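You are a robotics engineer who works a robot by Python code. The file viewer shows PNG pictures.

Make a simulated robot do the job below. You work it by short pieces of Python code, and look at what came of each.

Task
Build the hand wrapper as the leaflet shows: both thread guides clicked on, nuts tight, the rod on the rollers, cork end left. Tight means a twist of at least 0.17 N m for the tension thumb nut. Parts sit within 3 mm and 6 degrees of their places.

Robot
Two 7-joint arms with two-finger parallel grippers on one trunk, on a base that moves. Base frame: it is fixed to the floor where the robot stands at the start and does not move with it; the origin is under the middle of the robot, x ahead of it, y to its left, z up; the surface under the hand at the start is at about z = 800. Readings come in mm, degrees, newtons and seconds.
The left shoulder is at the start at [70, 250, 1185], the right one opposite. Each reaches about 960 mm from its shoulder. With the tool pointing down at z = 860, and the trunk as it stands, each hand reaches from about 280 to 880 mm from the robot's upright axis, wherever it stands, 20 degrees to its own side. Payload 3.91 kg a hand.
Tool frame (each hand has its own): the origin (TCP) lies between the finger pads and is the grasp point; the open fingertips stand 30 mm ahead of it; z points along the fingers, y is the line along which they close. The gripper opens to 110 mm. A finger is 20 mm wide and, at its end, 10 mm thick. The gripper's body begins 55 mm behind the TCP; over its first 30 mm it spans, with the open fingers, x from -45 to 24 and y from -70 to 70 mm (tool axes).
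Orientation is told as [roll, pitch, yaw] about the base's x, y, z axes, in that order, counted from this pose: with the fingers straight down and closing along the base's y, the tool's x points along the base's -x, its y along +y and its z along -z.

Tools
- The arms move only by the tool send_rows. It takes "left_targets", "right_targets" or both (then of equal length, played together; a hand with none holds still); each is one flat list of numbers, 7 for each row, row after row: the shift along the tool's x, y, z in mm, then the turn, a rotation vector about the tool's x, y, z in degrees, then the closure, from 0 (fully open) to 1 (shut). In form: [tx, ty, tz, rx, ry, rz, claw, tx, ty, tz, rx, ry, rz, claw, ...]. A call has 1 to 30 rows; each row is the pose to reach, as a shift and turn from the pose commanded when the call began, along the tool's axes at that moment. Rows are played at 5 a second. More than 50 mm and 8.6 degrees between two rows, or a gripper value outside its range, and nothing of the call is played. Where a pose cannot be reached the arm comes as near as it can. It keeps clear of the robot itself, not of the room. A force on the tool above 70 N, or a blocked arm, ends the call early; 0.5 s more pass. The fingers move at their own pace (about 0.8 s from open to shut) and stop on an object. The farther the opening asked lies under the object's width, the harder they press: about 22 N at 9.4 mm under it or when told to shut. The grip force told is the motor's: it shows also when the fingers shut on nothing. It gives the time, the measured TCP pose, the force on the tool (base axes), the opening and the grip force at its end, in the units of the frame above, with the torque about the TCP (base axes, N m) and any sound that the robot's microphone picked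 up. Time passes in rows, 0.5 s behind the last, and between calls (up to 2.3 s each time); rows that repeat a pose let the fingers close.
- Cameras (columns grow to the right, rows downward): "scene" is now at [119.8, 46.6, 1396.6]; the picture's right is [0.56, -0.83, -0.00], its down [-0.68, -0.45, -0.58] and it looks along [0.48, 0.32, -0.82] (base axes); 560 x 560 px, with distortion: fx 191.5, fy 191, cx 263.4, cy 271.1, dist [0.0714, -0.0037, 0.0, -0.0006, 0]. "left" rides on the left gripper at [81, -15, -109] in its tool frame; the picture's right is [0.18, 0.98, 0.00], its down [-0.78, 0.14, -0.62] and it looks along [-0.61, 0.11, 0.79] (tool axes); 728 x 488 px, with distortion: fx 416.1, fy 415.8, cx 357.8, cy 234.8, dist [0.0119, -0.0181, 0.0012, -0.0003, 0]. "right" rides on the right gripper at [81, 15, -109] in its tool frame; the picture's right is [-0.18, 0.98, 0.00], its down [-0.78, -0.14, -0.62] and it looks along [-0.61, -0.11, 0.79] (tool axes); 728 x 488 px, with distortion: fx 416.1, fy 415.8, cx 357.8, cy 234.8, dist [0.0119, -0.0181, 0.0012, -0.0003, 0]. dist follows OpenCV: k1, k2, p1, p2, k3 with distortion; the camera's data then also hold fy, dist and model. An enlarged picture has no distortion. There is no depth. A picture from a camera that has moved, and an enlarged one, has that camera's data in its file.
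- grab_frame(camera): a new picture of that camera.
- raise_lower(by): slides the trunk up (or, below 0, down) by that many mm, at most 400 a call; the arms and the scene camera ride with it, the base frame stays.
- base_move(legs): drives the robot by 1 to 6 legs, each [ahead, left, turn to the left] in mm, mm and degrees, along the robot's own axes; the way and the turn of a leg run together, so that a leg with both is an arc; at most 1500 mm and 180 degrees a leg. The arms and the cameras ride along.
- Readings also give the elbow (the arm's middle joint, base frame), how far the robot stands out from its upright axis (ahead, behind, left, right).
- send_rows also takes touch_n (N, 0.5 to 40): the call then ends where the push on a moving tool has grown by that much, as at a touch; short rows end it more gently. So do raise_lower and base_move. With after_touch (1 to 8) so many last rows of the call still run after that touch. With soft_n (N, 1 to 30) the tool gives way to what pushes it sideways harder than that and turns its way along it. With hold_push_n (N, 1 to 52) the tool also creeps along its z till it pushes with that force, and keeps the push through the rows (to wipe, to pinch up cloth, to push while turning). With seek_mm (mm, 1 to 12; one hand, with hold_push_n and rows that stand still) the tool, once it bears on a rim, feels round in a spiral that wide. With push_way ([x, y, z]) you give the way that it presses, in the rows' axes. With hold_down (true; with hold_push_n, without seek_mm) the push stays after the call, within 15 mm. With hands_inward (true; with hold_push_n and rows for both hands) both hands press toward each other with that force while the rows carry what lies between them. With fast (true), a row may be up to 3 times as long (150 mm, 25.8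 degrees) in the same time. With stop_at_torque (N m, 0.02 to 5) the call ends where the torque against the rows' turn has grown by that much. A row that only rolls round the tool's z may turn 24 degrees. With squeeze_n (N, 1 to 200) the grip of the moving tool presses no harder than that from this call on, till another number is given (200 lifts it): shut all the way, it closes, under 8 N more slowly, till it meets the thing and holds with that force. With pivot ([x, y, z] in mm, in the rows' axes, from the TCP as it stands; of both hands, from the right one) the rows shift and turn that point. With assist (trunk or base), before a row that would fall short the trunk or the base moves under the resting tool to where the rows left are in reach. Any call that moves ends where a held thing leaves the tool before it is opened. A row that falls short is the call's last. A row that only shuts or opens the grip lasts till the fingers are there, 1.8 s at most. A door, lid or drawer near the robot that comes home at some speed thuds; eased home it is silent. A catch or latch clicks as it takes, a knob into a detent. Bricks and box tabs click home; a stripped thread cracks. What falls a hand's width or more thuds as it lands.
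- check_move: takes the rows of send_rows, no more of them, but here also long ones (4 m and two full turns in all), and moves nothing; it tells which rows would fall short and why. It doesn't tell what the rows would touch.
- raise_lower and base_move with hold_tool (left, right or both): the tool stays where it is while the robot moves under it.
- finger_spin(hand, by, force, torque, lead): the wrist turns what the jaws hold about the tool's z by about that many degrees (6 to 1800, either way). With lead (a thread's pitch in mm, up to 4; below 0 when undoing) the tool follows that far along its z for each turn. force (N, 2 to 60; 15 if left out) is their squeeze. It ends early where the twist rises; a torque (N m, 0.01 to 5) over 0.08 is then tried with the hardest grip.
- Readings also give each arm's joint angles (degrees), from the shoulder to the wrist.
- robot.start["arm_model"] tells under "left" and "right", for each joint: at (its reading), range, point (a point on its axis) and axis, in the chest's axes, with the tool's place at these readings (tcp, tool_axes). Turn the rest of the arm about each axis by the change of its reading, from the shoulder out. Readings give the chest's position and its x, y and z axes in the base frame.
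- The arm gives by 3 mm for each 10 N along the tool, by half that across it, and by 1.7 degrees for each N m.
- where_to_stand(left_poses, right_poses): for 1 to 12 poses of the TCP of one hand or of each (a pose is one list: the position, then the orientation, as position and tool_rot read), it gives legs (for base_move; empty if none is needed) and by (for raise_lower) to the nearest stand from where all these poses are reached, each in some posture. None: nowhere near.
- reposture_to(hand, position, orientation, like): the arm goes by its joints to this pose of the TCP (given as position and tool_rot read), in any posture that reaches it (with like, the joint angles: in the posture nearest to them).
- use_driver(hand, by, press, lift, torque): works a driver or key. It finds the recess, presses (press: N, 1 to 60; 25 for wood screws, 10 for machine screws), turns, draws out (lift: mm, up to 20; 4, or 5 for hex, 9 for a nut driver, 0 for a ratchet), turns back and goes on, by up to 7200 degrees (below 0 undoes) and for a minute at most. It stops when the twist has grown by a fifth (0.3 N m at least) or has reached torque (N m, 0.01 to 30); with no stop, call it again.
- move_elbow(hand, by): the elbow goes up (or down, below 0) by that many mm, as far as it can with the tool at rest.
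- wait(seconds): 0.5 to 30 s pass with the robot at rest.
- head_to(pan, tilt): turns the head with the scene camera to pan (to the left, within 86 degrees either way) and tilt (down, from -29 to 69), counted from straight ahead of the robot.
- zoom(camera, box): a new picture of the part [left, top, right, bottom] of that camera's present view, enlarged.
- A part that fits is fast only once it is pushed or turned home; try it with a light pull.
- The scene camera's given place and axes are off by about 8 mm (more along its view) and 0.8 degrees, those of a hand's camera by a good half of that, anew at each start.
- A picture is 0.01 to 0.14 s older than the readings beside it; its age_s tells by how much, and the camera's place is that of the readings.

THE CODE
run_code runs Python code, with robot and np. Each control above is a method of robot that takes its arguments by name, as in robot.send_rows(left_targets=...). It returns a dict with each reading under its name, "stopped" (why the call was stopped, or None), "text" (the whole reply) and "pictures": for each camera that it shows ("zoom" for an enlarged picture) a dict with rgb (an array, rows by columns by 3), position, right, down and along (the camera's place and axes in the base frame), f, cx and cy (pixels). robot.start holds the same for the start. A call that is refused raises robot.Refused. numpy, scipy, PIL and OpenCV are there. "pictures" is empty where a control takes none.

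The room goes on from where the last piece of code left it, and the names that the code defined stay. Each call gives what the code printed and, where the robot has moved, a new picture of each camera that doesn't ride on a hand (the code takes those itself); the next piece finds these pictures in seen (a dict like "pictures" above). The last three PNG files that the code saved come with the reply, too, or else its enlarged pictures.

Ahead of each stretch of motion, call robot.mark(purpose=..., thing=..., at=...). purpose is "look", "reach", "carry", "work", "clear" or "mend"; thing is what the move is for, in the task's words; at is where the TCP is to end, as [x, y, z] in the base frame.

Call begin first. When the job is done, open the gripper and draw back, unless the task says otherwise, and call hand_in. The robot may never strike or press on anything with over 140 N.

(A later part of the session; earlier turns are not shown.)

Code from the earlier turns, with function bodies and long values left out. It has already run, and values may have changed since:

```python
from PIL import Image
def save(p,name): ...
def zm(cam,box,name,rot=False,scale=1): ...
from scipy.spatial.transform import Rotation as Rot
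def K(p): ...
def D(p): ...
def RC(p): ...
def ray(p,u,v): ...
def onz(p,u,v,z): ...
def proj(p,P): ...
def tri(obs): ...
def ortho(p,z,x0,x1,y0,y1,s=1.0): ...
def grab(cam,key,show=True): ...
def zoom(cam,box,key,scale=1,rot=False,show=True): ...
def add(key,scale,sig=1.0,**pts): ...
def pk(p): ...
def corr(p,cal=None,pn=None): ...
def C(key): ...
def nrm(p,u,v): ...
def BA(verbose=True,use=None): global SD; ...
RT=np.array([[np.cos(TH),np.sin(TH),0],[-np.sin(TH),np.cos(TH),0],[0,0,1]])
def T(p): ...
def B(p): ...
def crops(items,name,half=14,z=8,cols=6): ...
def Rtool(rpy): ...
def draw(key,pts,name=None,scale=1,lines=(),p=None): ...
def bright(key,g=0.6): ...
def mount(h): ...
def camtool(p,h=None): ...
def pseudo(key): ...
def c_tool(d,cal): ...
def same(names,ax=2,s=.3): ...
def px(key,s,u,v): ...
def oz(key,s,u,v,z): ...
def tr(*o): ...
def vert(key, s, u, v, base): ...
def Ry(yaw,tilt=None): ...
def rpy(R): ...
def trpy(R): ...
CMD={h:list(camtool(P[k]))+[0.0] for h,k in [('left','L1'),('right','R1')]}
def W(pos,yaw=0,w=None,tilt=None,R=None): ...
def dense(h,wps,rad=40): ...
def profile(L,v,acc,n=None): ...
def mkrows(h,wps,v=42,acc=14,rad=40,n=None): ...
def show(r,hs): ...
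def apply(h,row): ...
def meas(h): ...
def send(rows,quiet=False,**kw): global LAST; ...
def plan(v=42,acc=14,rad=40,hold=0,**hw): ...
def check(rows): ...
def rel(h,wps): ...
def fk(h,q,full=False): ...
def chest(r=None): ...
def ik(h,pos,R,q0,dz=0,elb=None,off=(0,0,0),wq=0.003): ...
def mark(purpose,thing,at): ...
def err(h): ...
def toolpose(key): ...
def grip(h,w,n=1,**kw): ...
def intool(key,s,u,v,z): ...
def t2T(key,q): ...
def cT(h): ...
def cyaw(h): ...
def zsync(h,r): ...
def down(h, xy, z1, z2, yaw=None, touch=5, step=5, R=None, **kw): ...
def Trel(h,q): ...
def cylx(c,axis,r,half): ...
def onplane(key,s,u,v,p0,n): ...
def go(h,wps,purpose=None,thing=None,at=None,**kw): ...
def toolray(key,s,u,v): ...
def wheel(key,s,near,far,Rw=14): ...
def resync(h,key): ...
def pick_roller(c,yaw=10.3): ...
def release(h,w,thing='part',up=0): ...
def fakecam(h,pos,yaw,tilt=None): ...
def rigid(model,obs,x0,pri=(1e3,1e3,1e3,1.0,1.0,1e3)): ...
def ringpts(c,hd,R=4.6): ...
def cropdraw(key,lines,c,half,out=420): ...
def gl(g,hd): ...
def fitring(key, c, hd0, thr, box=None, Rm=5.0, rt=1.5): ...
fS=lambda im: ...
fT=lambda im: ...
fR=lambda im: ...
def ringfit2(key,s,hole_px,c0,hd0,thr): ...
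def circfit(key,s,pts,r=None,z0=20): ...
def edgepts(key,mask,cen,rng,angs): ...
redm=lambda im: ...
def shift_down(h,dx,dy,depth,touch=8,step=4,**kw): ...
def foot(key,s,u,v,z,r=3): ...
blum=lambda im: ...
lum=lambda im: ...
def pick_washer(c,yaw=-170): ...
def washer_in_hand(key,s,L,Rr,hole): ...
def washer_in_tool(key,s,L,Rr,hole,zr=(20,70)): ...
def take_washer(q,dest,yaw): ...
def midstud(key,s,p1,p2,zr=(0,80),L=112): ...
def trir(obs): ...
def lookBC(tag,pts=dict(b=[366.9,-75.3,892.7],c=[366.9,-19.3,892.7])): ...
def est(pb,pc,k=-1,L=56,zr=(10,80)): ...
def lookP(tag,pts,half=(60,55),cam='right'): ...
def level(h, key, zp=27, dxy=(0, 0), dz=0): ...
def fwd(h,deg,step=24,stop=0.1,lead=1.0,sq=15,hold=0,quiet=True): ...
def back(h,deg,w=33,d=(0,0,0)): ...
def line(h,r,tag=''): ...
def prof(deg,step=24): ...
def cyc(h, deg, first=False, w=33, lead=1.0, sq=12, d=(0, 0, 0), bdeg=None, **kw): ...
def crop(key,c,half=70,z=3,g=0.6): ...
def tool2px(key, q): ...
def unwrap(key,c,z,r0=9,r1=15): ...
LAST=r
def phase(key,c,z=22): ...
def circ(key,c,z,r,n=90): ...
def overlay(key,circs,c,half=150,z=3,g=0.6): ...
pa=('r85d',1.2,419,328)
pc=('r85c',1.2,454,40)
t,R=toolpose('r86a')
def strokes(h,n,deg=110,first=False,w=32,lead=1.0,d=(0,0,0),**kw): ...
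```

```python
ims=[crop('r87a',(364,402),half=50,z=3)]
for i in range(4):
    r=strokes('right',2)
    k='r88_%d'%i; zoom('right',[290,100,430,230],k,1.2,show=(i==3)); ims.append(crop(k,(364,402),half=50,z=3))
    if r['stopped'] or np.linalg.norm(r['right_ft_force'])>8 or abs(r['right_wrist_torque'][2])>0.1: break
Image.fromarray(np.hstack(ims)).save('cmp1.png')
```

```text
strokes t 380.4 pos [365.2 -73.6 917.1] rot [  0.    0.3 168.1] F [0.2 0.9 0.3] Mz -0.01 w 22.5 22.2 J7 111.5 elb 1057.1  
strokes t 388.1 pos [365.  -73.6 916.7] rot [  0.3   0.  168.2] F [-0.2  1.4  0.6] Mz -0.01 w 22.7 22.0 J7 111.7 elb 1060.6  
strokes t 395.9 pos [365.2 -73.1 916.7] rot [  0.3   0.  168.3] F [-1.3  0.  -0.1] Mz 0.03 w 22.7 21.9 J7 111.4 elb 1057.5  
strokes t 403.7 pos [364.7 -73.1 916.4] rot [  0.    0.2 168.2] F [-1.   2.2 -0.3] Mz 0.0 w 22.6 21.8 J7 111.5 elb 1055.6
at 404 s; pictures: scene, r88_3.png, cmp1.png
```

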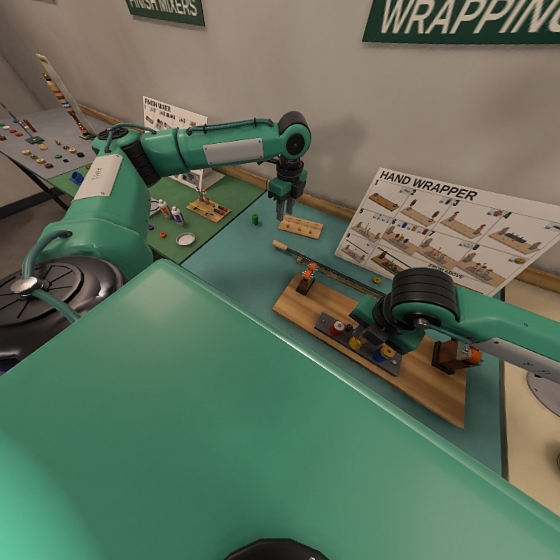

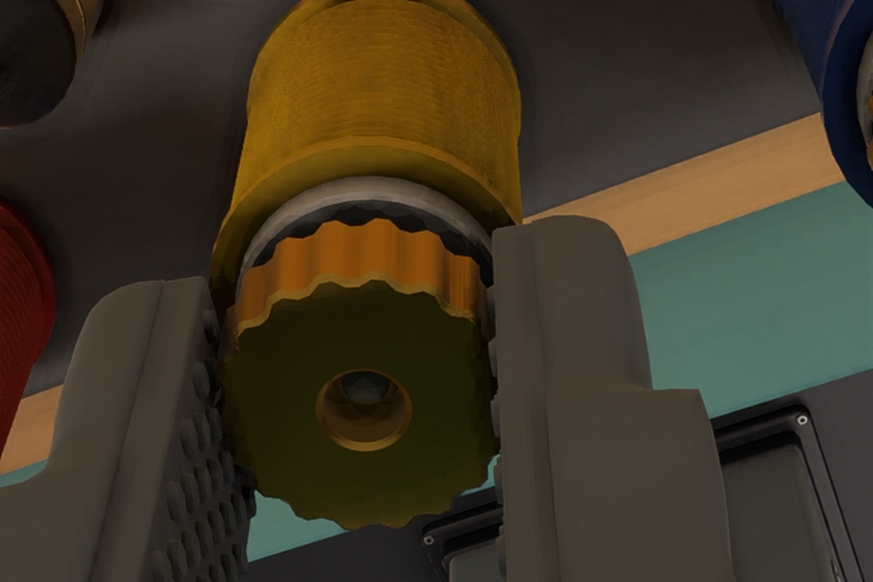

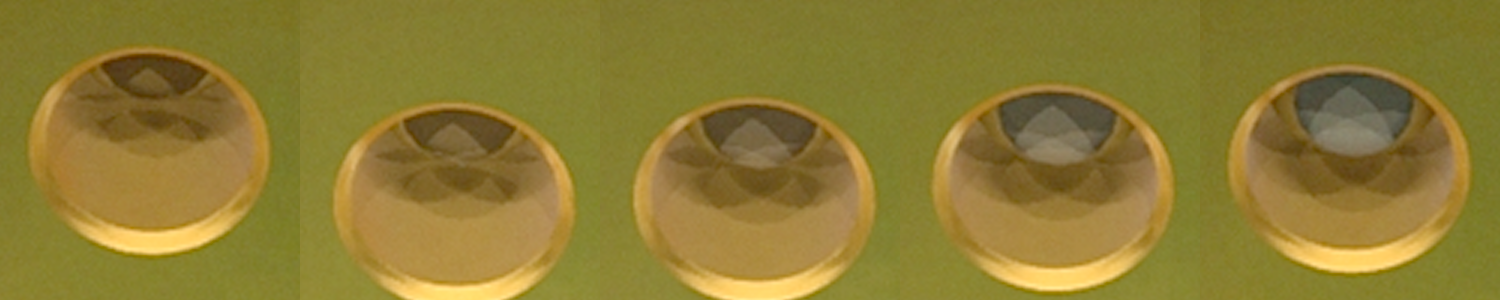

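```python
r=strokes('right',2)
zoom('right',[290,100,430,230],'r89a',1.2)
Image.fromarray(np.hstack([crop('r88_3',(364,410),half=50,z=4),crop('r89a',(364,408),half=50,z=4),crop('r78b',(368,414),half=50,z=4)])).save('cmp1.png')
```

```text
strokes t 411.5 pos [365.7 -73.6 915.6] rot [  0.2   0.  167.7] F [-1.8  1.   0.2] Mz 0.02 w 22.6 21.9 J7 111.8 elb 1059.3
at 411 s; pictures: scene, r89a.png, cmp1.png
```

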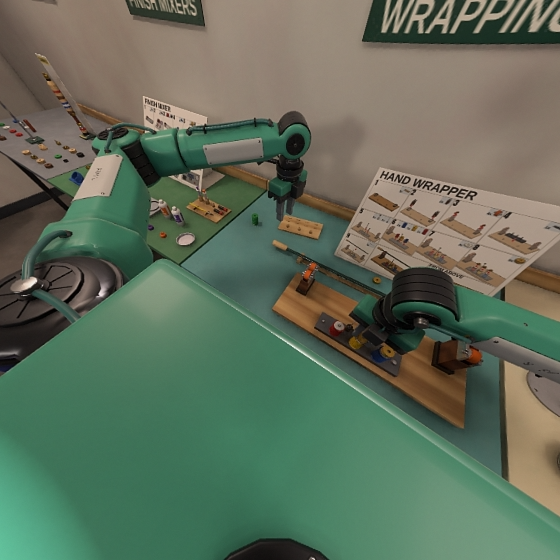

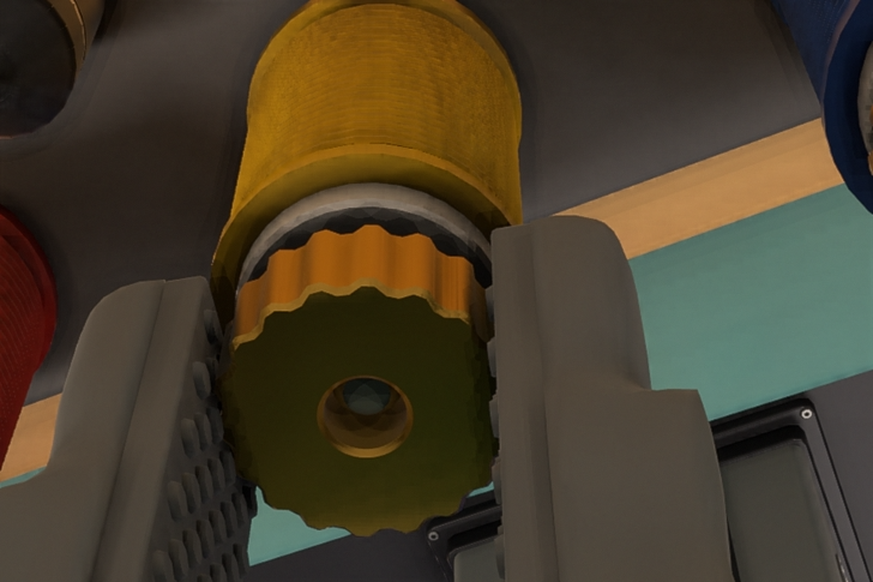

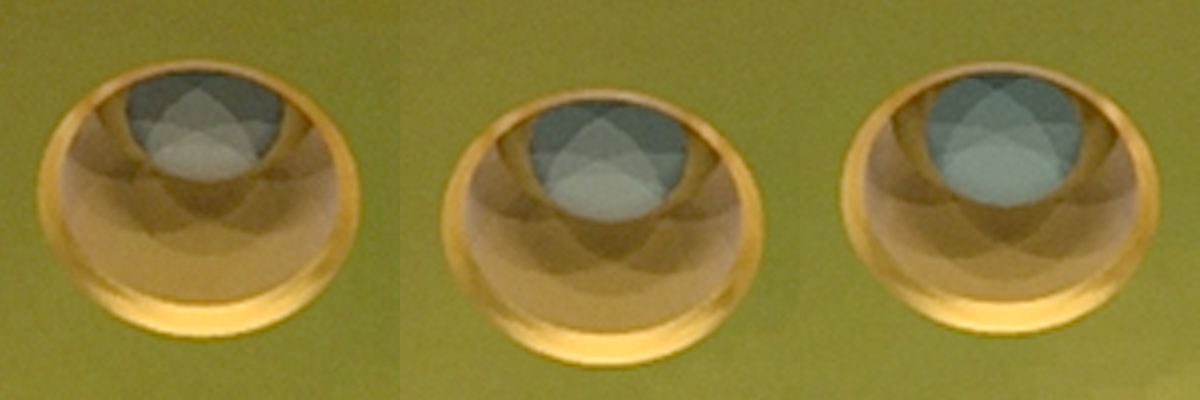

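```python
def regrip(h,deg=110,w=32):
    c=1-w/110; rows=[[0,0,0,0,0,0,c]]+[[0,0,0,0,0,-x,c] for x in prof(deg)]+[[0,0,0,0,0,-deg,c],[0,0,0,0,0,-deg,1.0]]
    r=send({h:np.array(rows,float)},quiet=True); line(h,r,'regrip'); return r
def feel(h,deg=110,step=12,tq=0.2):
    r=send({h:np.array([[0,0,x/360*0.5,0,0,x,1.0] for x in prof(deg,step)],float)},quiet=True,stop_at_torque=tq); line(h,r,'feel'); return r
for i in range(3):
    regrip('right'); r=feel('right')
    if r['stopped']: break
zoom('right',[290,100,430,230],'r90a',1.2)
```

```text
regrip t 414.0 pos [364.9 -74.  915.8] rot [ -0.1  -0.1 -81.6] F [ 0.4 -0.2  0.1] Mz 0.04 w 23.1 22.1 J7 3.1 elb 1104.0  
feel t 416.6 pos [365.3 -73.6 915.2] rot [  0.   -0.1 168.1] F [0.1 0.5 0.8] Mz 0.0 w 23.1 22.2 J7 111.5 elb 1056.0  
regrip t 419.2 pos [365.5 -73.6 915.6] rot [  0.3  -0.2 -81.9] F [-0.6  0.3 -0.5] Mz -0.02 w 23.1 21.9 J7 3.4 elb 1104.6  
feel t 421.9 pos [365.  -73.5 915.2] rot [ -0.1   0.4 168. ] F [-0.9  4.7  0.8] Mz 0.04 w 23.1 21.5 J7 111.7 elb 1060.8  
regrip t 424.8 pos [365.4 -73.4 915.4] rot [  0.2  -0.3 -81.8] F [-0.5 -0.8 -0.9] Mz 0.0 w 22.4 22.3 J7 3.2 elb 1102.4  
feel t 426.5 pos [364.7 -73.9 915.3] rot [   0.2   -0.2 -126.7] F [-0.5 -1.5  0.2] Mz -0.16 w 22.8 21.6 J7 47.5 elb 1086.8 stopped in row 6 (right hand): the torque grew by the amount asked; the commanded pose is now the measured one
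at 426 s; pictures: scene, r90a.png
```

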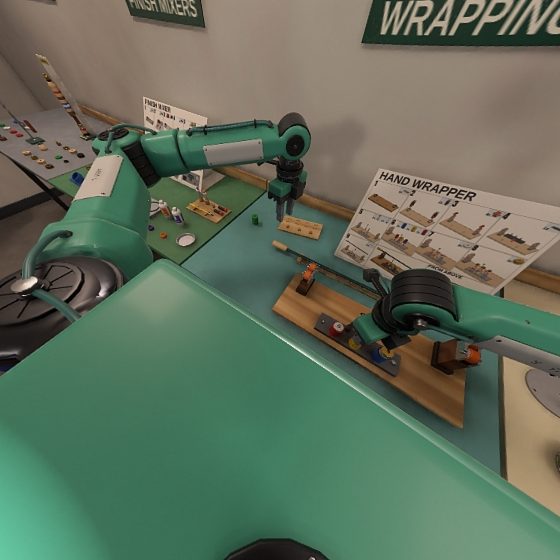

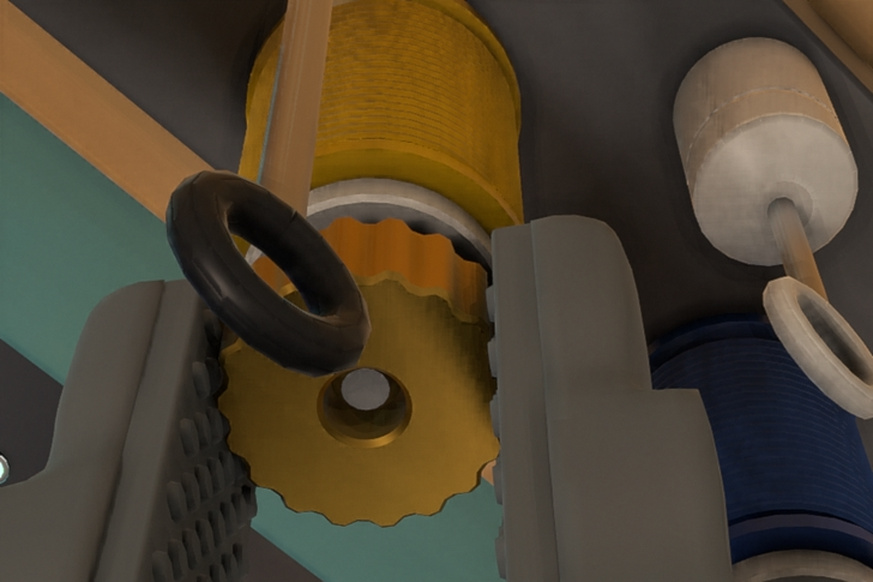

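```python
print(phase('r90a',(364,406),21.5))
t,R=toolpose('r90a'); CMD['right']=[t.copy(),R.copy(),1.0]
r=send({'right':np.array([[0,0,0,0,0,x,1.0] for x in (2,5,8,10)],float)},quiet=True); line('right',r)
zoom('right',[290,100,430,230],'r91a',1.2); print(phase('r91a',(364,406),21.5))
```

```text
(array([11.9, 18.4]), array([18.6,  5.1]))
 t 427.6 pos [364.9 -73.6 915.4] rot [   0.2    0.1 -135.9] F [-1.3 -1.2 -0.7] Mz 0.2 w 22.7 22.1 J7 56.6 elb 1080.3  
(array([4.4, 7.8]), array([0.5, 3.9]))
at 428 s; pictures: scene, r91a.png
```

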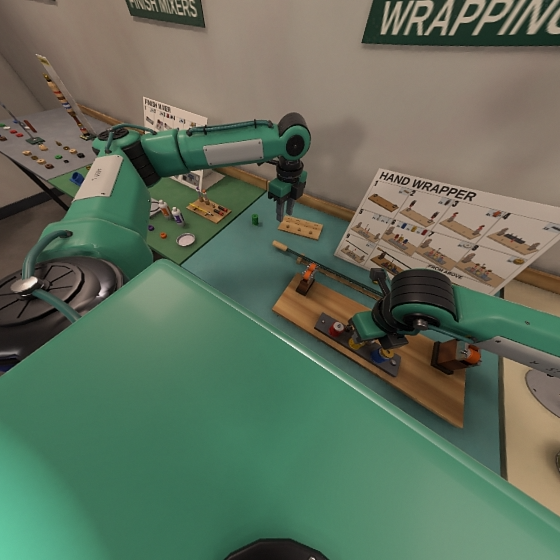

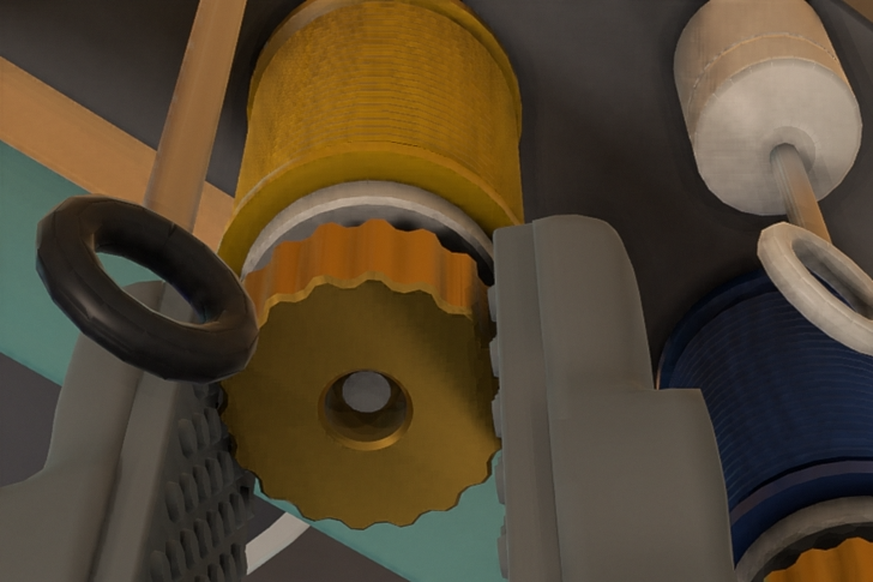

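```python
release('right',34,'thumb nut')
p=cT('right'); y0=trpy(CMD['right'][1])[2]
r=go('right',[W([p[0],p[1],1003],y0,34),W([490,-78,1000],y0/2,37),W([627.5,-73.5,940],0,37),W([627.5,-73.5,880],0,37)],'reach','thumb nut',rad=14)
zoom('right',[270,60,430,240],'r92b',1.2); grab('right','r92')
```

```text
right pos [626.7 -70.7 877.1] rot [0.1 0.1 0.6] cmd [627.5 -73.5 880. ] F [ 0.8 -0.2 -0.5] M [-0.02 -0.02  0.04] w 36.7 0.1 J [  78   23  -88   86 -101   86 -118] elb [ 434 -393 1096]
t 433.3 stopped: None chest z 1176.1 {"right joints allow a turn about the tool's z of": [300.0, -50.0]}
  camTCP [627.2 -69.8 879. ] [0.14 0.05 0.64]
at 433 s; pictures: scene, r92b.png, r92.png
```

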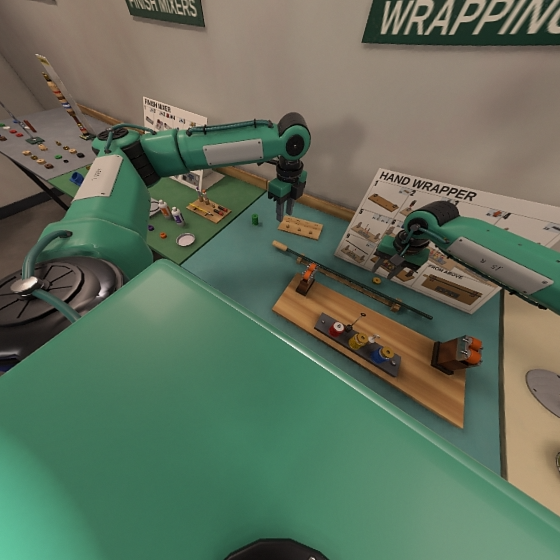

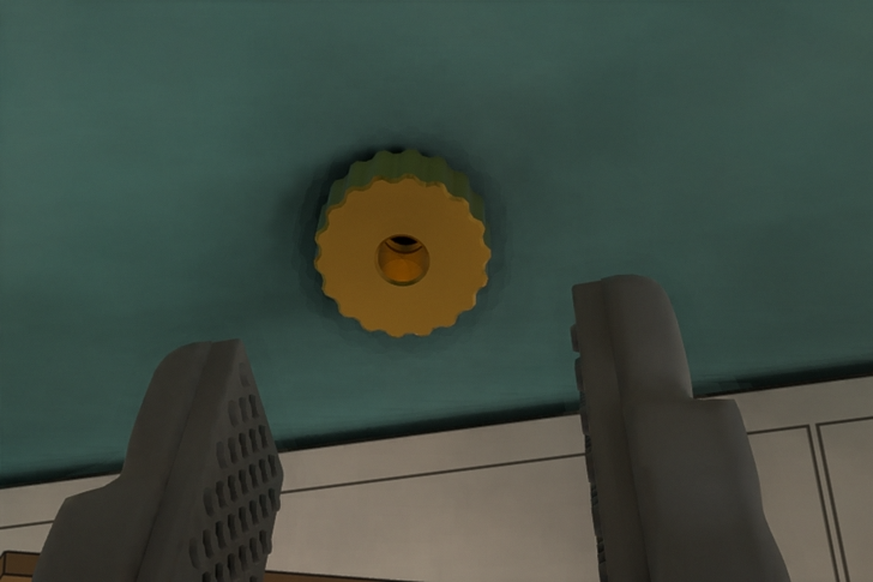

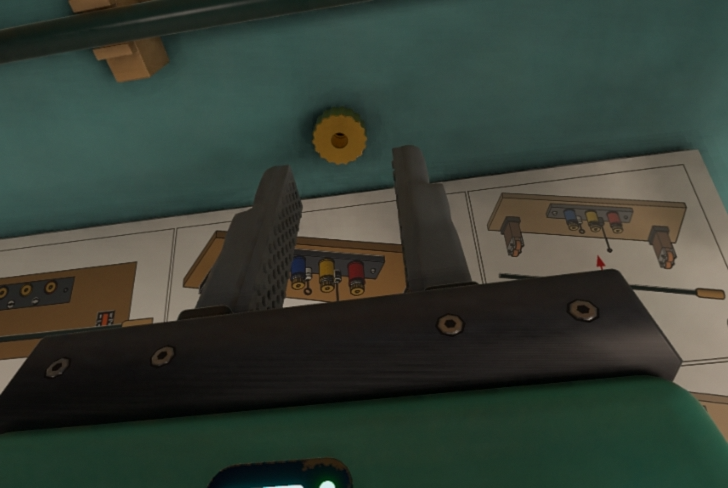

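```python
t,R=toolpose('r92b'); print(T(t))
n=oz('r92b',1.2,403,260,813.2); print(n, intool('r92b',1.2,403,260,t[2]-813.2), np.linalg.norm(oz('r92b',1.2,314,257,812.8)-oz('r92b',1.2,492,259,812.8)))
CMD['right'][0]=t.copy(); CMD['right'][1]=R.copy()
r=go('right',[W([n[0]-0.2,n[1]+1.0,860],0,36),W([n[0]-0.2,n[1]+1.0,835.5],0,36)],'reach','thumb nut',v=25,acc=10,rad=8)
zoom('right',[290,100,430,230],'r93a',1.2)
```

```text
[627.19 -69.76 878.99]
[627.91 -74.29 813.2 ] [-0.74 -4.71 65.79] 24.86084519829029
right pos [629.1 -73.6 835.2] rot [ 0.1  0.2 -0.1] cmd [627.7 -73.3 835.5] F [-0.2  0.4 -0.1] M [ 0.01  0.01 -0.01] w 36.7 0.0 J [  75   23  -89   84 -104   83 -119] elb [ 432 -389 1076]
t 434.4 stopped: None chest z 1176.1 {"right joints allow a turn about the tool's z of": [310.0, -50.0]}
  camTCP [628.7 -72.3 835.3] [ 0.12  0.08 -0.06]
at 434 s; pictures: scene, r93a.png
```

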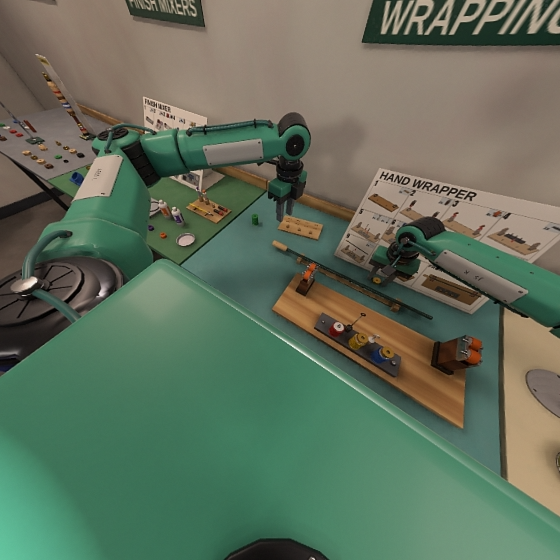

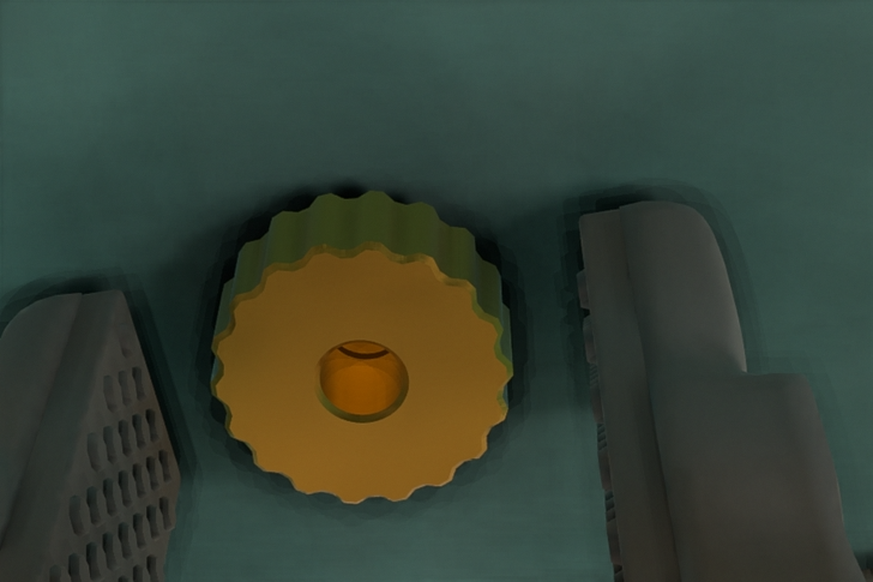

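```python
q=intool('r93a',1.2,362,381,21.8); print(q, np.linalg.norm(intool('r93a',1.2,211,380,22.2)-intool('r93a',1.2,513,378,22.2)))
resync('right','r93a')
d=[q[0]-0.2,0,0.4]
mark('reach','thumb nut',Trel('right',d))
r=send({'right':np.array([d+[0,0,0,1-31/110],d+[0,0,0,1-31/110],d+[0,0,0,1.0]])})
zoom('right',[290,100,430,230],'r94a',1.2)
```

```text
[ 1.76 -0.92 21.8 ] 24.560939140455456
resync by [ 1.02  1.02 -0.24] PN None
right pos [627.2 -74.1 834.6] rot [ 0.2 -0.3 -0.1] cmd [627.2 -72.3 834.9] F [-0.3 -1.   1.1] M [ 0.   -0.02 -0.02] w 22.7 22.2 J [  74   23  -89   84 -104   83 -118] elb [ 432 -390 1075]
t 435.2 stopped: None chest z 1176.1 {"right joints allow a turn about the tool's z of": [310.0, -50.0]}
  camTCP [626.5 -73.7 834.7] [ 0.34 -0.22  0.1 ]
at 435 s; pictures: scene, r94a.png
```

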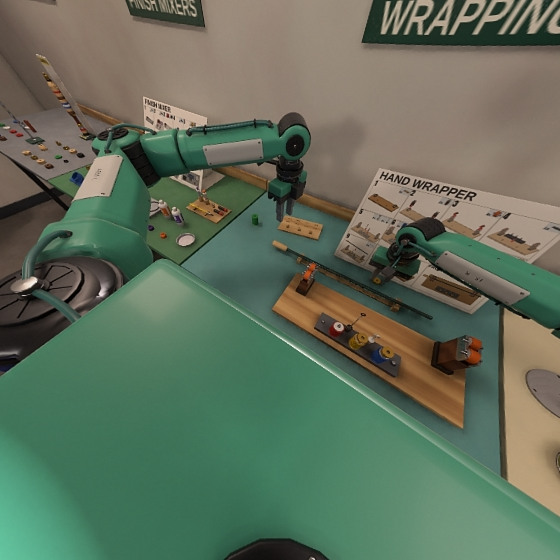

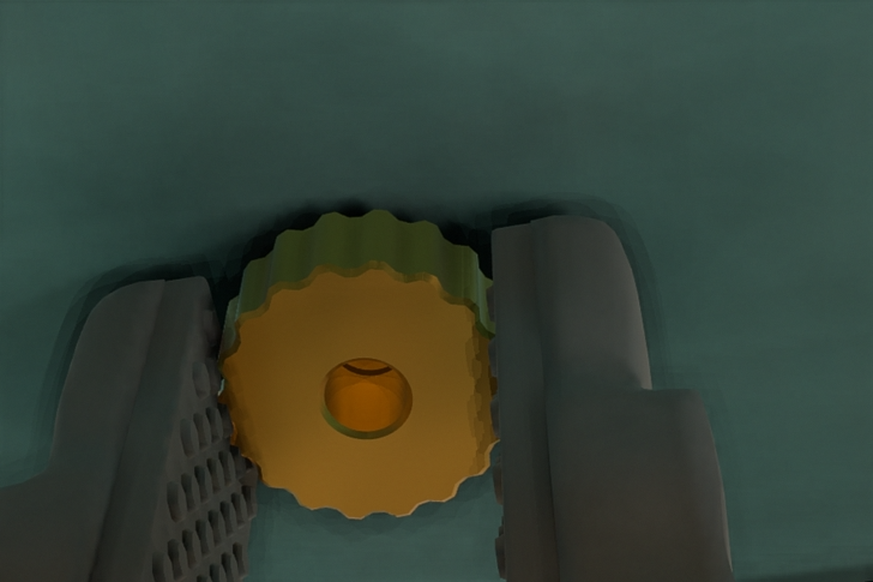

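```python
t,R=toolpose('r94a'); CMD['right'][0]=t.copy(); CMD['right'][1]=R.copy()
r=go('right',[W([626.8,-73.7,890],0),W([570,-55,990],3),W([420,-24,1003],10),W([365.7,-18.0,1000],12),W([365.7,-18.0,968],12)],'carry','thumb nut',rad=18)
zoom('right',[290,70,430,200],'r95a',1.2); grab('right','r95')
```

```text
right pos [367.9 -17.9 968.2] rot [-0.3  0.4 11.7] cmd [365.7 -18.  968. ] F [-0.5  0.1 -0.4] M [-0.01 -0.02 -0.02] w 22.7 22.3 J [ 83  21 -86 128 -94  95 -86] elb [ 446 -379 1126]
t 438.7 stopped: None chest z 1172.8 {"right joints allow a turn about the tool's z of": [260.0, -80.0]}
  camTCP [366.  -16.6 968.3] [-0.24  0.44 11.64]
at 439 s; pictures: scene, r95a.png, r95.png
```

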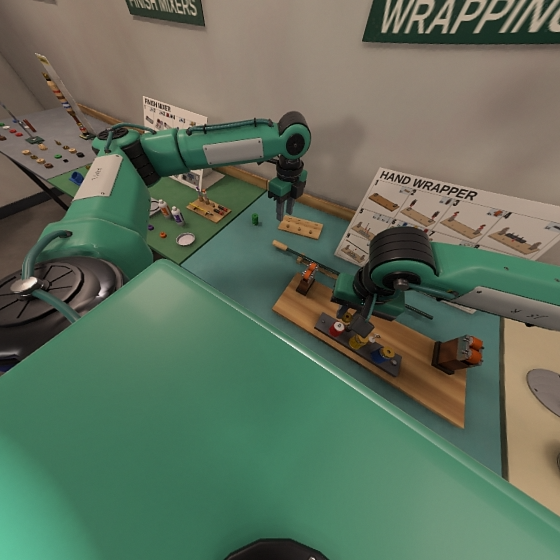

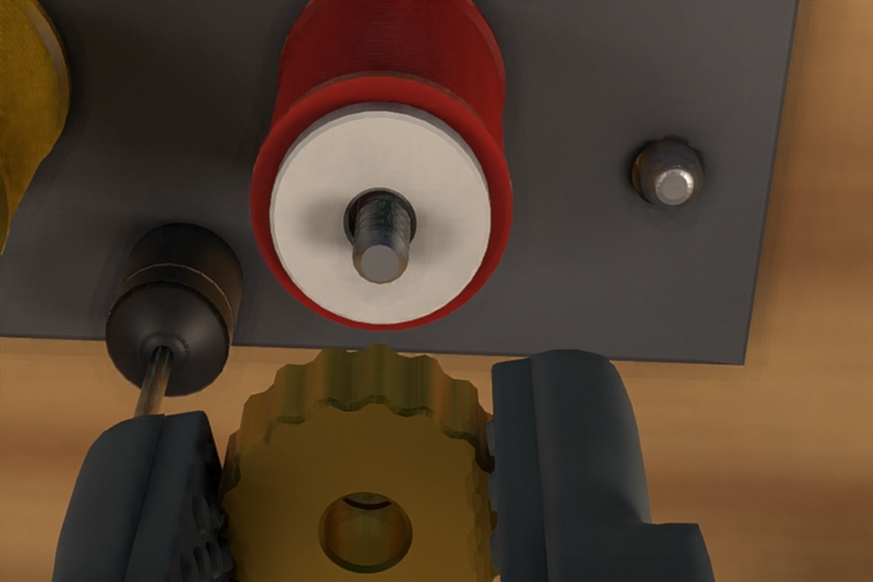

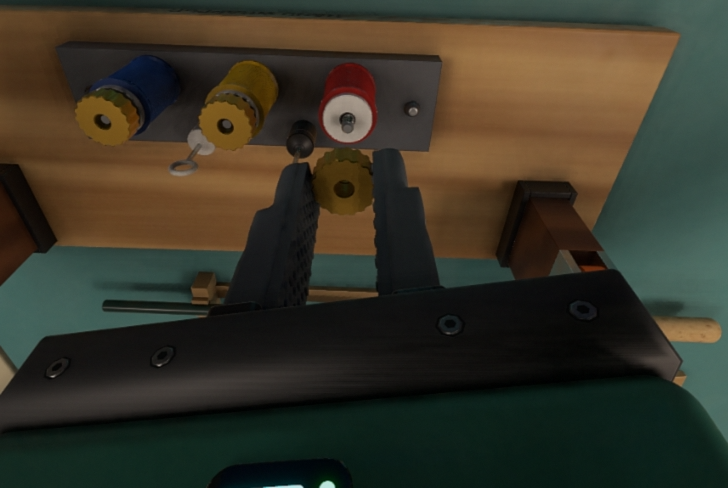

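```python
for z in (74,75,76):
    print(z,np.round(intool('r95a',1.2,379,263,z),2),np.linalg.norm(intool('r95a',1.2,270,212,z+10.1)-intool('r95a',1.2,491,215,z+10.1)))
hn=intool('r95a',1.2,365,532,21.4); print('nut',hn)
st=t2T('r95a',intool('r95a',1.2,379,263,75.5)); print('stud',st)
t,R=toolpose('r95a'); R2=Rtool(LAST['right_tool_rot']); Rm=Rot.from_matrix([R,R2]).mean().as_matrix(); CMD['right'][0]=t.copy(); CMD['right'][1]=Rm
off=RT@(Ry(12)@np.array([hn[0],hn[1],0])); p=np.array([st[0]-off[0],st[1]-off[1],st[2]+33.7+5]); print(p)
r=go('right',[W([p[0],p[1],p[2]+14],12),W(p,12)],'carry','thumb nut',v=20,acc=8,rad=3)
zoom('right',[290,100,430,230],'r96a',1.2); lookP('r96',dict(b=[st[0],st[1]-56,892.7],c=[st[0],st[1]-112,892.7]))
```

```text
74 [ 0.63 -1.22 74.  ] 23.75432484196854
75 [ 0.21 -1.34 75.  ] 23.877672612007043
76 [-0.21 -1.45 76.  ] 24.001020382045535
nut [ 0.38 -0.94 21.4 ]
stud [365.82 -18.39 892.85]
[365.99 -17.39 931.55]
right pos [367.2 -17.3 932.3] rot [ 0.  -0.2 12.1] cmd [366.  -17.4 931.6] F [-0.1 -0.9 -0.1] M [-0.03 -0.02  0.05] w 22.7 22.2 J [  80   22  -90  128 -100   93  -87] elb [ 439 -379 1105]
t 439.9 stopped: None chest z 1172.8 {"right joints allow a turn about the tool's z of": [260.0, -80.0]}
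  camTCP [367.7 -16.9 932. ] [-0.02 -0.21 12.23]
at 440 s; pictures: scene, r96a.png, r96b.png, r96c.png
```

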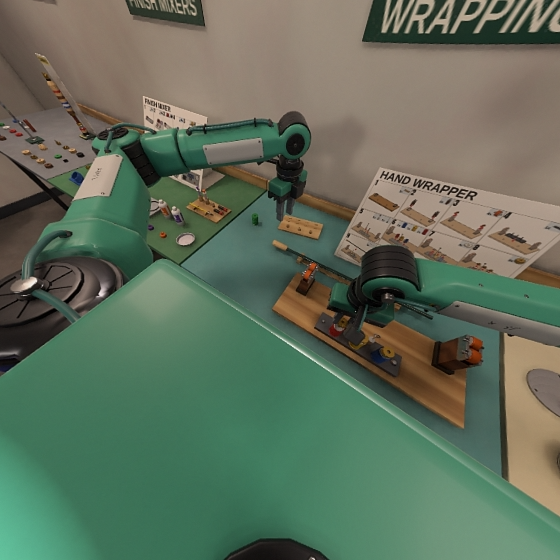

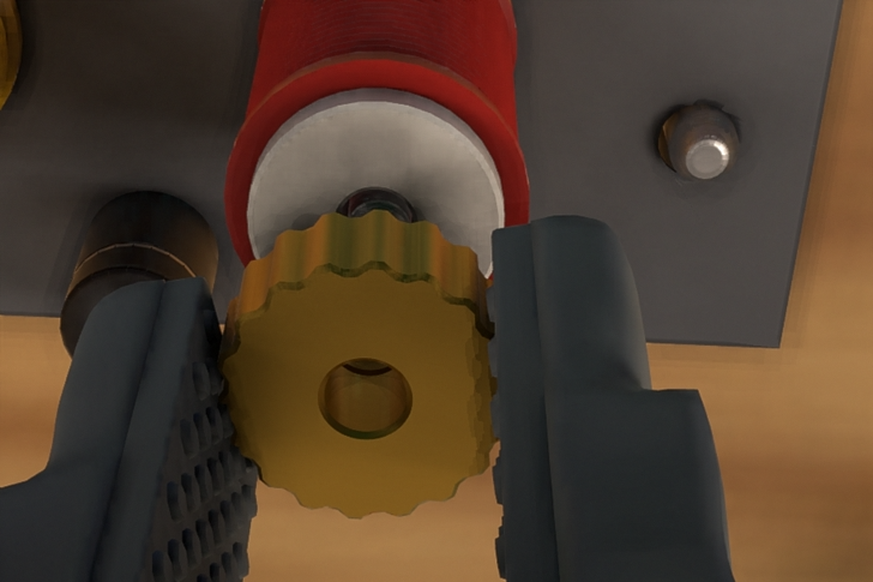

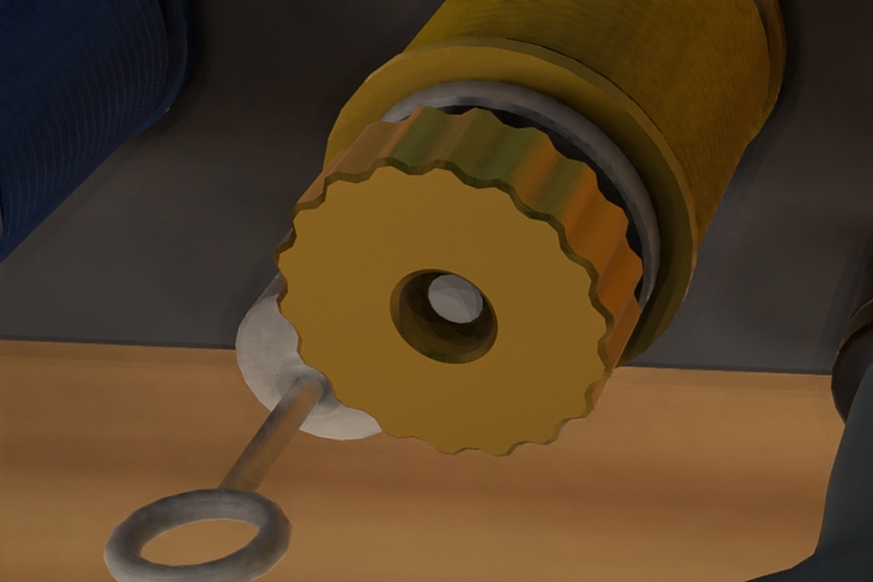

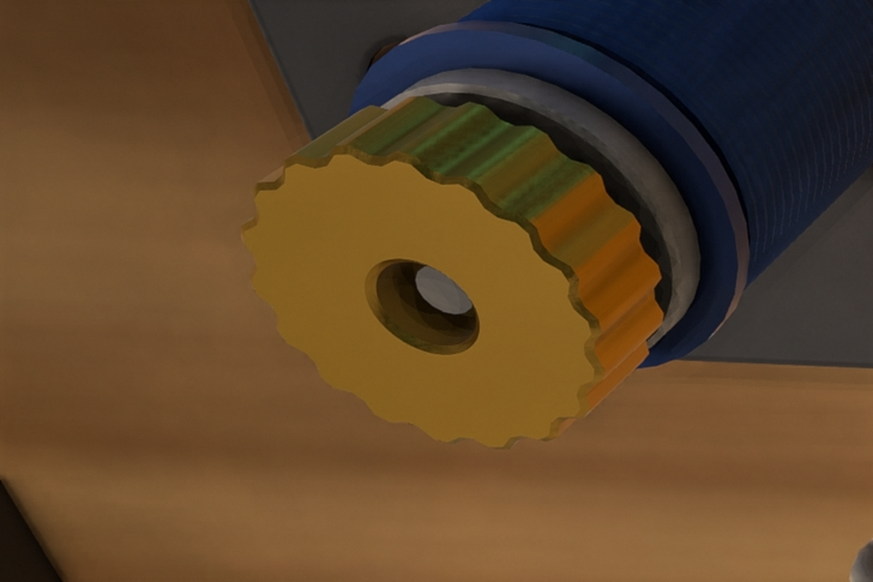

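```python
e=est(('r96b',1.2,444,316),('r96c',1.2,422,307)); print('by nuts',e)
d0=t2T('r95a',intool('r95a',1.2,675,186,75.5+49.7))-st
t,R=toolpose('r96a')
for z in (38,39,40):
    dd=t2T('r96a',intool('r96a',1.2,707,159,z+49.7))-d0; print('by dowel',R.T@(B(dd)-t))
for z in (48,49,50): print('washer hole',intool('r96a',1.2,377,187,z), np.linalg.norm(intool('r96a',1.2,246,212,z)-intool('r96a',1.2,505,215,z)))
print(intool('r96a',1.2,365,398,21.4))
```

```text
by nuts [ 1.27 -0.37 37.  ]
by dowel [ 2.07 -0.87 37.68]
by dowel [ 1.6  -0.8  38.68]
by dowel [ 1.12 -0.73 39.68]
washer hole [ 6.21  0.43 48.  ] 23.710049069964963
washer hole [ 5.75  0.31 49.  ] 23.86157025608312
washer hole [ 5.29  0.19 50.  ] 24.01309144220128
[ 0.38 -0.94 21.4 ]
at 440 s; pictures: none, as the robot has not moved
```

```python
resync('right','r96a')
mark('carry','thumb nut',Trel('right',[0.8,0.4,12]))
r=shift_down('right',0.8,0.4,16,touch=4,step=2)
zoom('right',[290,100,430,230],'r97a',1.2); grab('right','r97')
```

```text
resync by [1.71 0.53 0.45] PN None
right pos [366.7 -17.3 927.8] rot [ 0.  -0.2 12.1] cmd [366.8 -16.6 916. ] F [ 0.2  0.4 -0.1] M [-0.02 -0.01 -0.03] w 22.7 22.2 J [  79   22  -90  128 -101   93  -87] elb [ 442 -379 1102]
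t 441.8 stopped: stopped in row 7 (right hand): the force on the tool changed by as much as was asked; the commanded pose now lies on the row's line, as far along as the tool got chest z 1172.8 {"right joints allow a turn about the tool's z of": [260.0, -80.0], 'stopped in row 7 (right hand)': "the force on the tool changed by as much as was asked; the commanded pose now lies on the row's line, as far along as the tool got"}
  camTCP [365.5 -17.7 929.1] [-0.01 -0.2  12.16]
at 442 s; pictures: scene, r97a.png, r97.png
```

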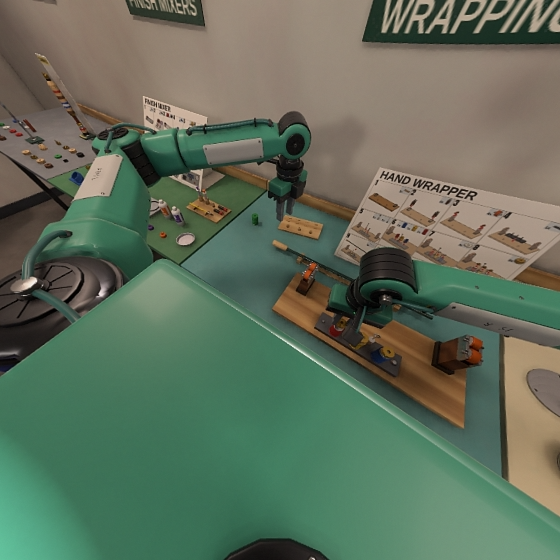

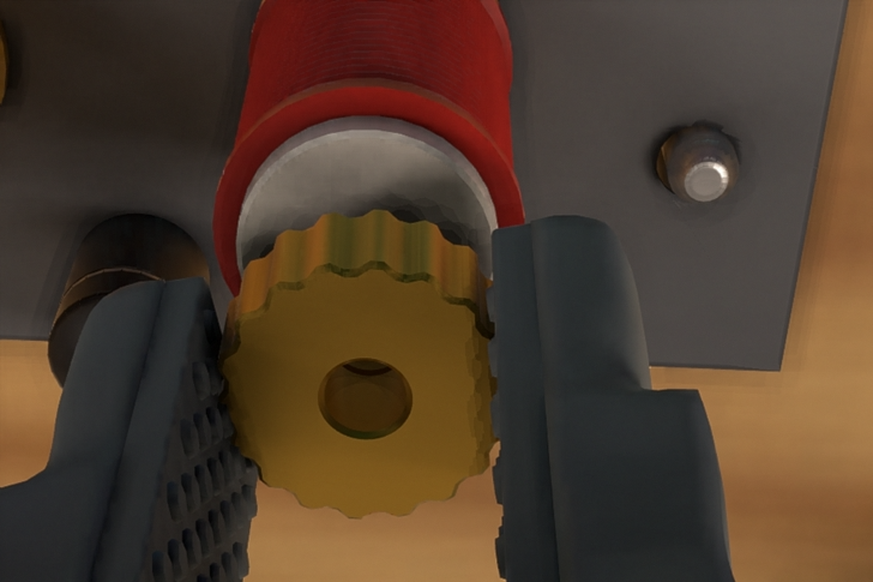

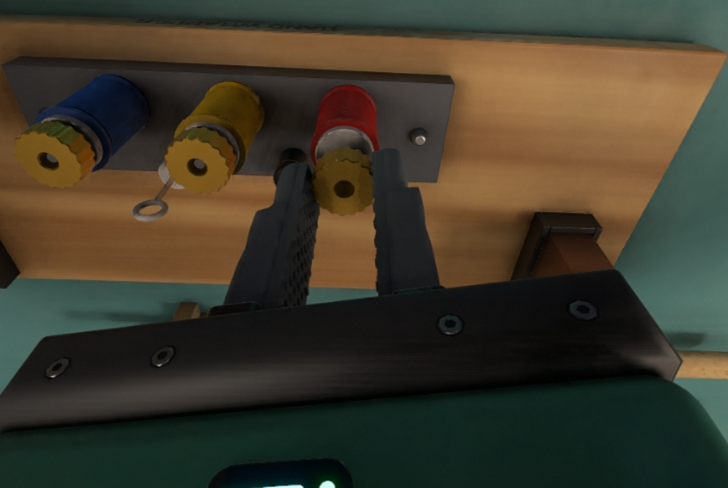

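```python
lookP('r97',dict(b=[st[0],st[1]-56,895.7],c=[st[0],st[1]-112,895.7]))
t,R=toolpose('r97a')
for z in (34,35,36,37):
    dd=t2T('r97a',intool('r97a',1.2,706,182,z+49.7))-d0; print('by dowel',R.T@(B(dd)-t))
```

```text
by dowel [ 1.22 -1.51 33.68]
by dowel [ 0.74 -1.44 34.68]
by dowel [ 0.25 -1.37 35.68]
by dowel [-0.24 -1.3  36.68]
at 442 s; pictures: r97b.png, r97c.png
```

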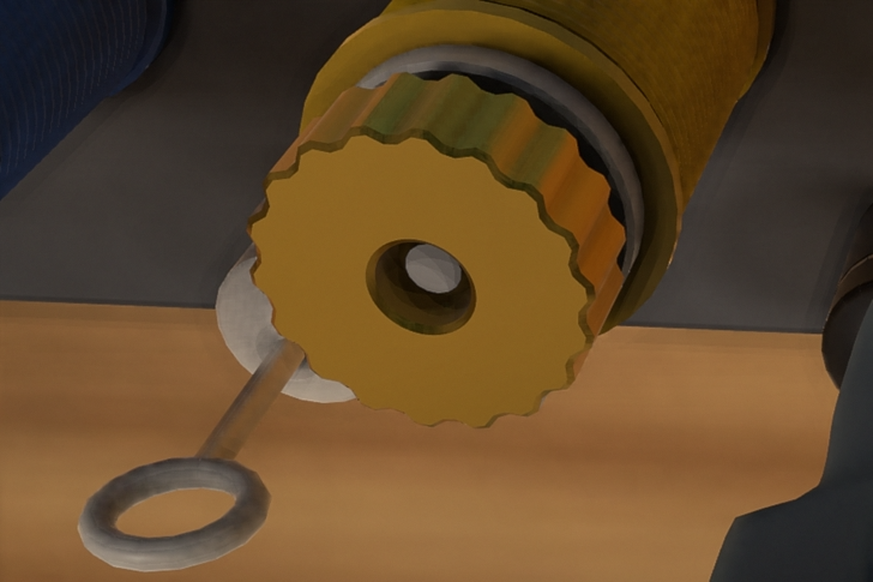

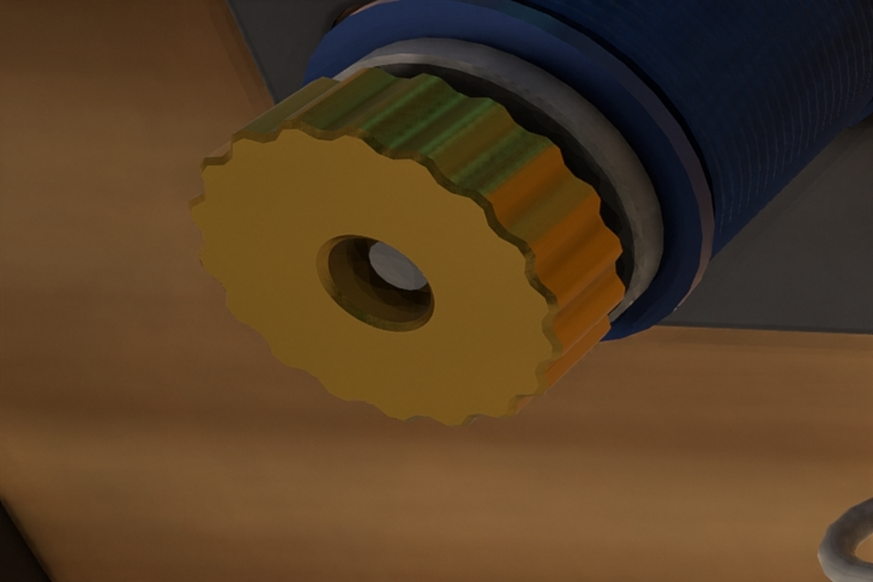

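```python
print('now',est(('r97b',1.2,421,287),('r97c',1.2,376,283)))
for z in (32,33,34): b,c=intool('r97b',1.2,421,287,z),intool('r97c',1.2,376,283,z); print(z,2*b-c,np.linalg.norm(b-c))
print(intool('r97a',1.2,365,398,21.4))
for z in (45,46,47): print('washer',z,(intool('r97a',1.2,236,243,z)+intool('r97a',1.2,499,246,z))/2, np.linalg.norm(intool('r97a',1.2,236,243,z)-intool('r97a',1.2,499,246,z)), intool('r97a',1.2,365,130,z))
print('hover washer',(intool('r95a',1.2,270,212,85.6)+intool('r95a',1.2,491,215,85.6))/2, intool('r95a',1.2,381,110,85.6), intool('r95a',1.2,379,263,75.5))
```

```text
now [ 0.77 -1.18 32.1 ]
32 [ 0.82 -1.17 32.  ] 55.95825310006773
33 [ 0.27 -1.31 33.  ] 56.35658892471937
34 [-0.27 -1.46 34.  ] 56.75492474937103
[ 0.38 -0.94 21.4 ]
washer 45 [ 2.2  -1.16 45.  ] 23.88148385994496 [13.02  0.79 45.  ]
washer 46 [ 1.71 -1.29 46.  ] 24.037083740193168 [12.6   0.67 46.  ]
washer 47 [ 1.22 -1.42 47.  ] 24.19268362044138 [12.18  0.55 47.  ]
hover washer [ 1.26 -1.26 85.6 ] [12.29  0.95 85.6 ] [-0.   -1.39 75.5 ]
at 442 s; pictures: none, as the robot has not moved
```

```python
resync('right','r97a')
mark('carry','thumb nut',Trel('right',[0.3,-0.4,7]))
r=shift_down('right',0.3,-0.4,11,touch=6,step=1.5)
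zoom('right',[290,100,430,230],'r98a',1.2)
```

```text
resync by [-1.3  -1.04  0.66] PN None
right pos [365.8 -17.6 921.3] rot [-0.1 -0.1 12.2] cmd [365.3 -18.1 918.1] F [-0.6 -0.5 -0.6] M [-0.02  0.02 -0.03] w 22.7 21.9 J [  79   22  -90  128 -101   93  -87] elb [ 442 -381 1101]
t 444.0 stopped: stopped in row 9 (right hand): the force on the tool changed by as much as was asked; the commanded pose now lies on the row's line, as far along as the tool got chest z 1172.8 {"right joints allow a turn about the tool's z of": [260.0, -80.0], 'stopped in row 9 (right hand)': "the force on the tool changed by as much as was asked; the commanded pose now lies on the row's line, as far along as the tool got"}
  camTCP [367.2 -17.5 922.2] [-0.04 -0.13 12.26]
at 444 s; pictures: scene, r98a.png
```

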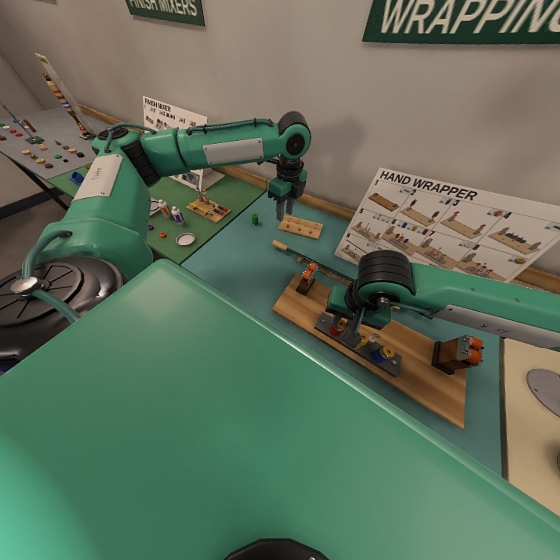

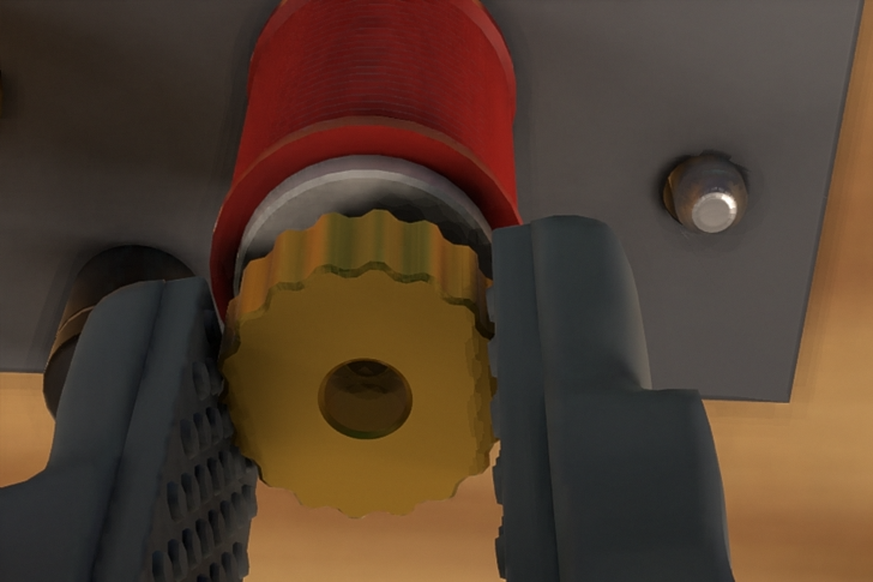

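```python
t,R=toolpose('r98a'); CMD['right']=[t.copy(),R.copy(),1.0]
mark('work','thumb nut',Trel('right',[0,0,4]))
r=strokes('right',1,first=True,d=(0,0,0.7))
zoom('right',[290,100,430,230],'r99a',1.2); grab('right','r99')
```

```text
strokes t 445.7 pos [365.6 -17.7 921.1] rot [  0.   -0.3 -98.1] F [-3.2  0.3  2.8] Mz 0.02 w 22.3 21.7 J7 22.3 elb 1067.5
at 446 s; pictures: scene, r99a.png, r99.png
```

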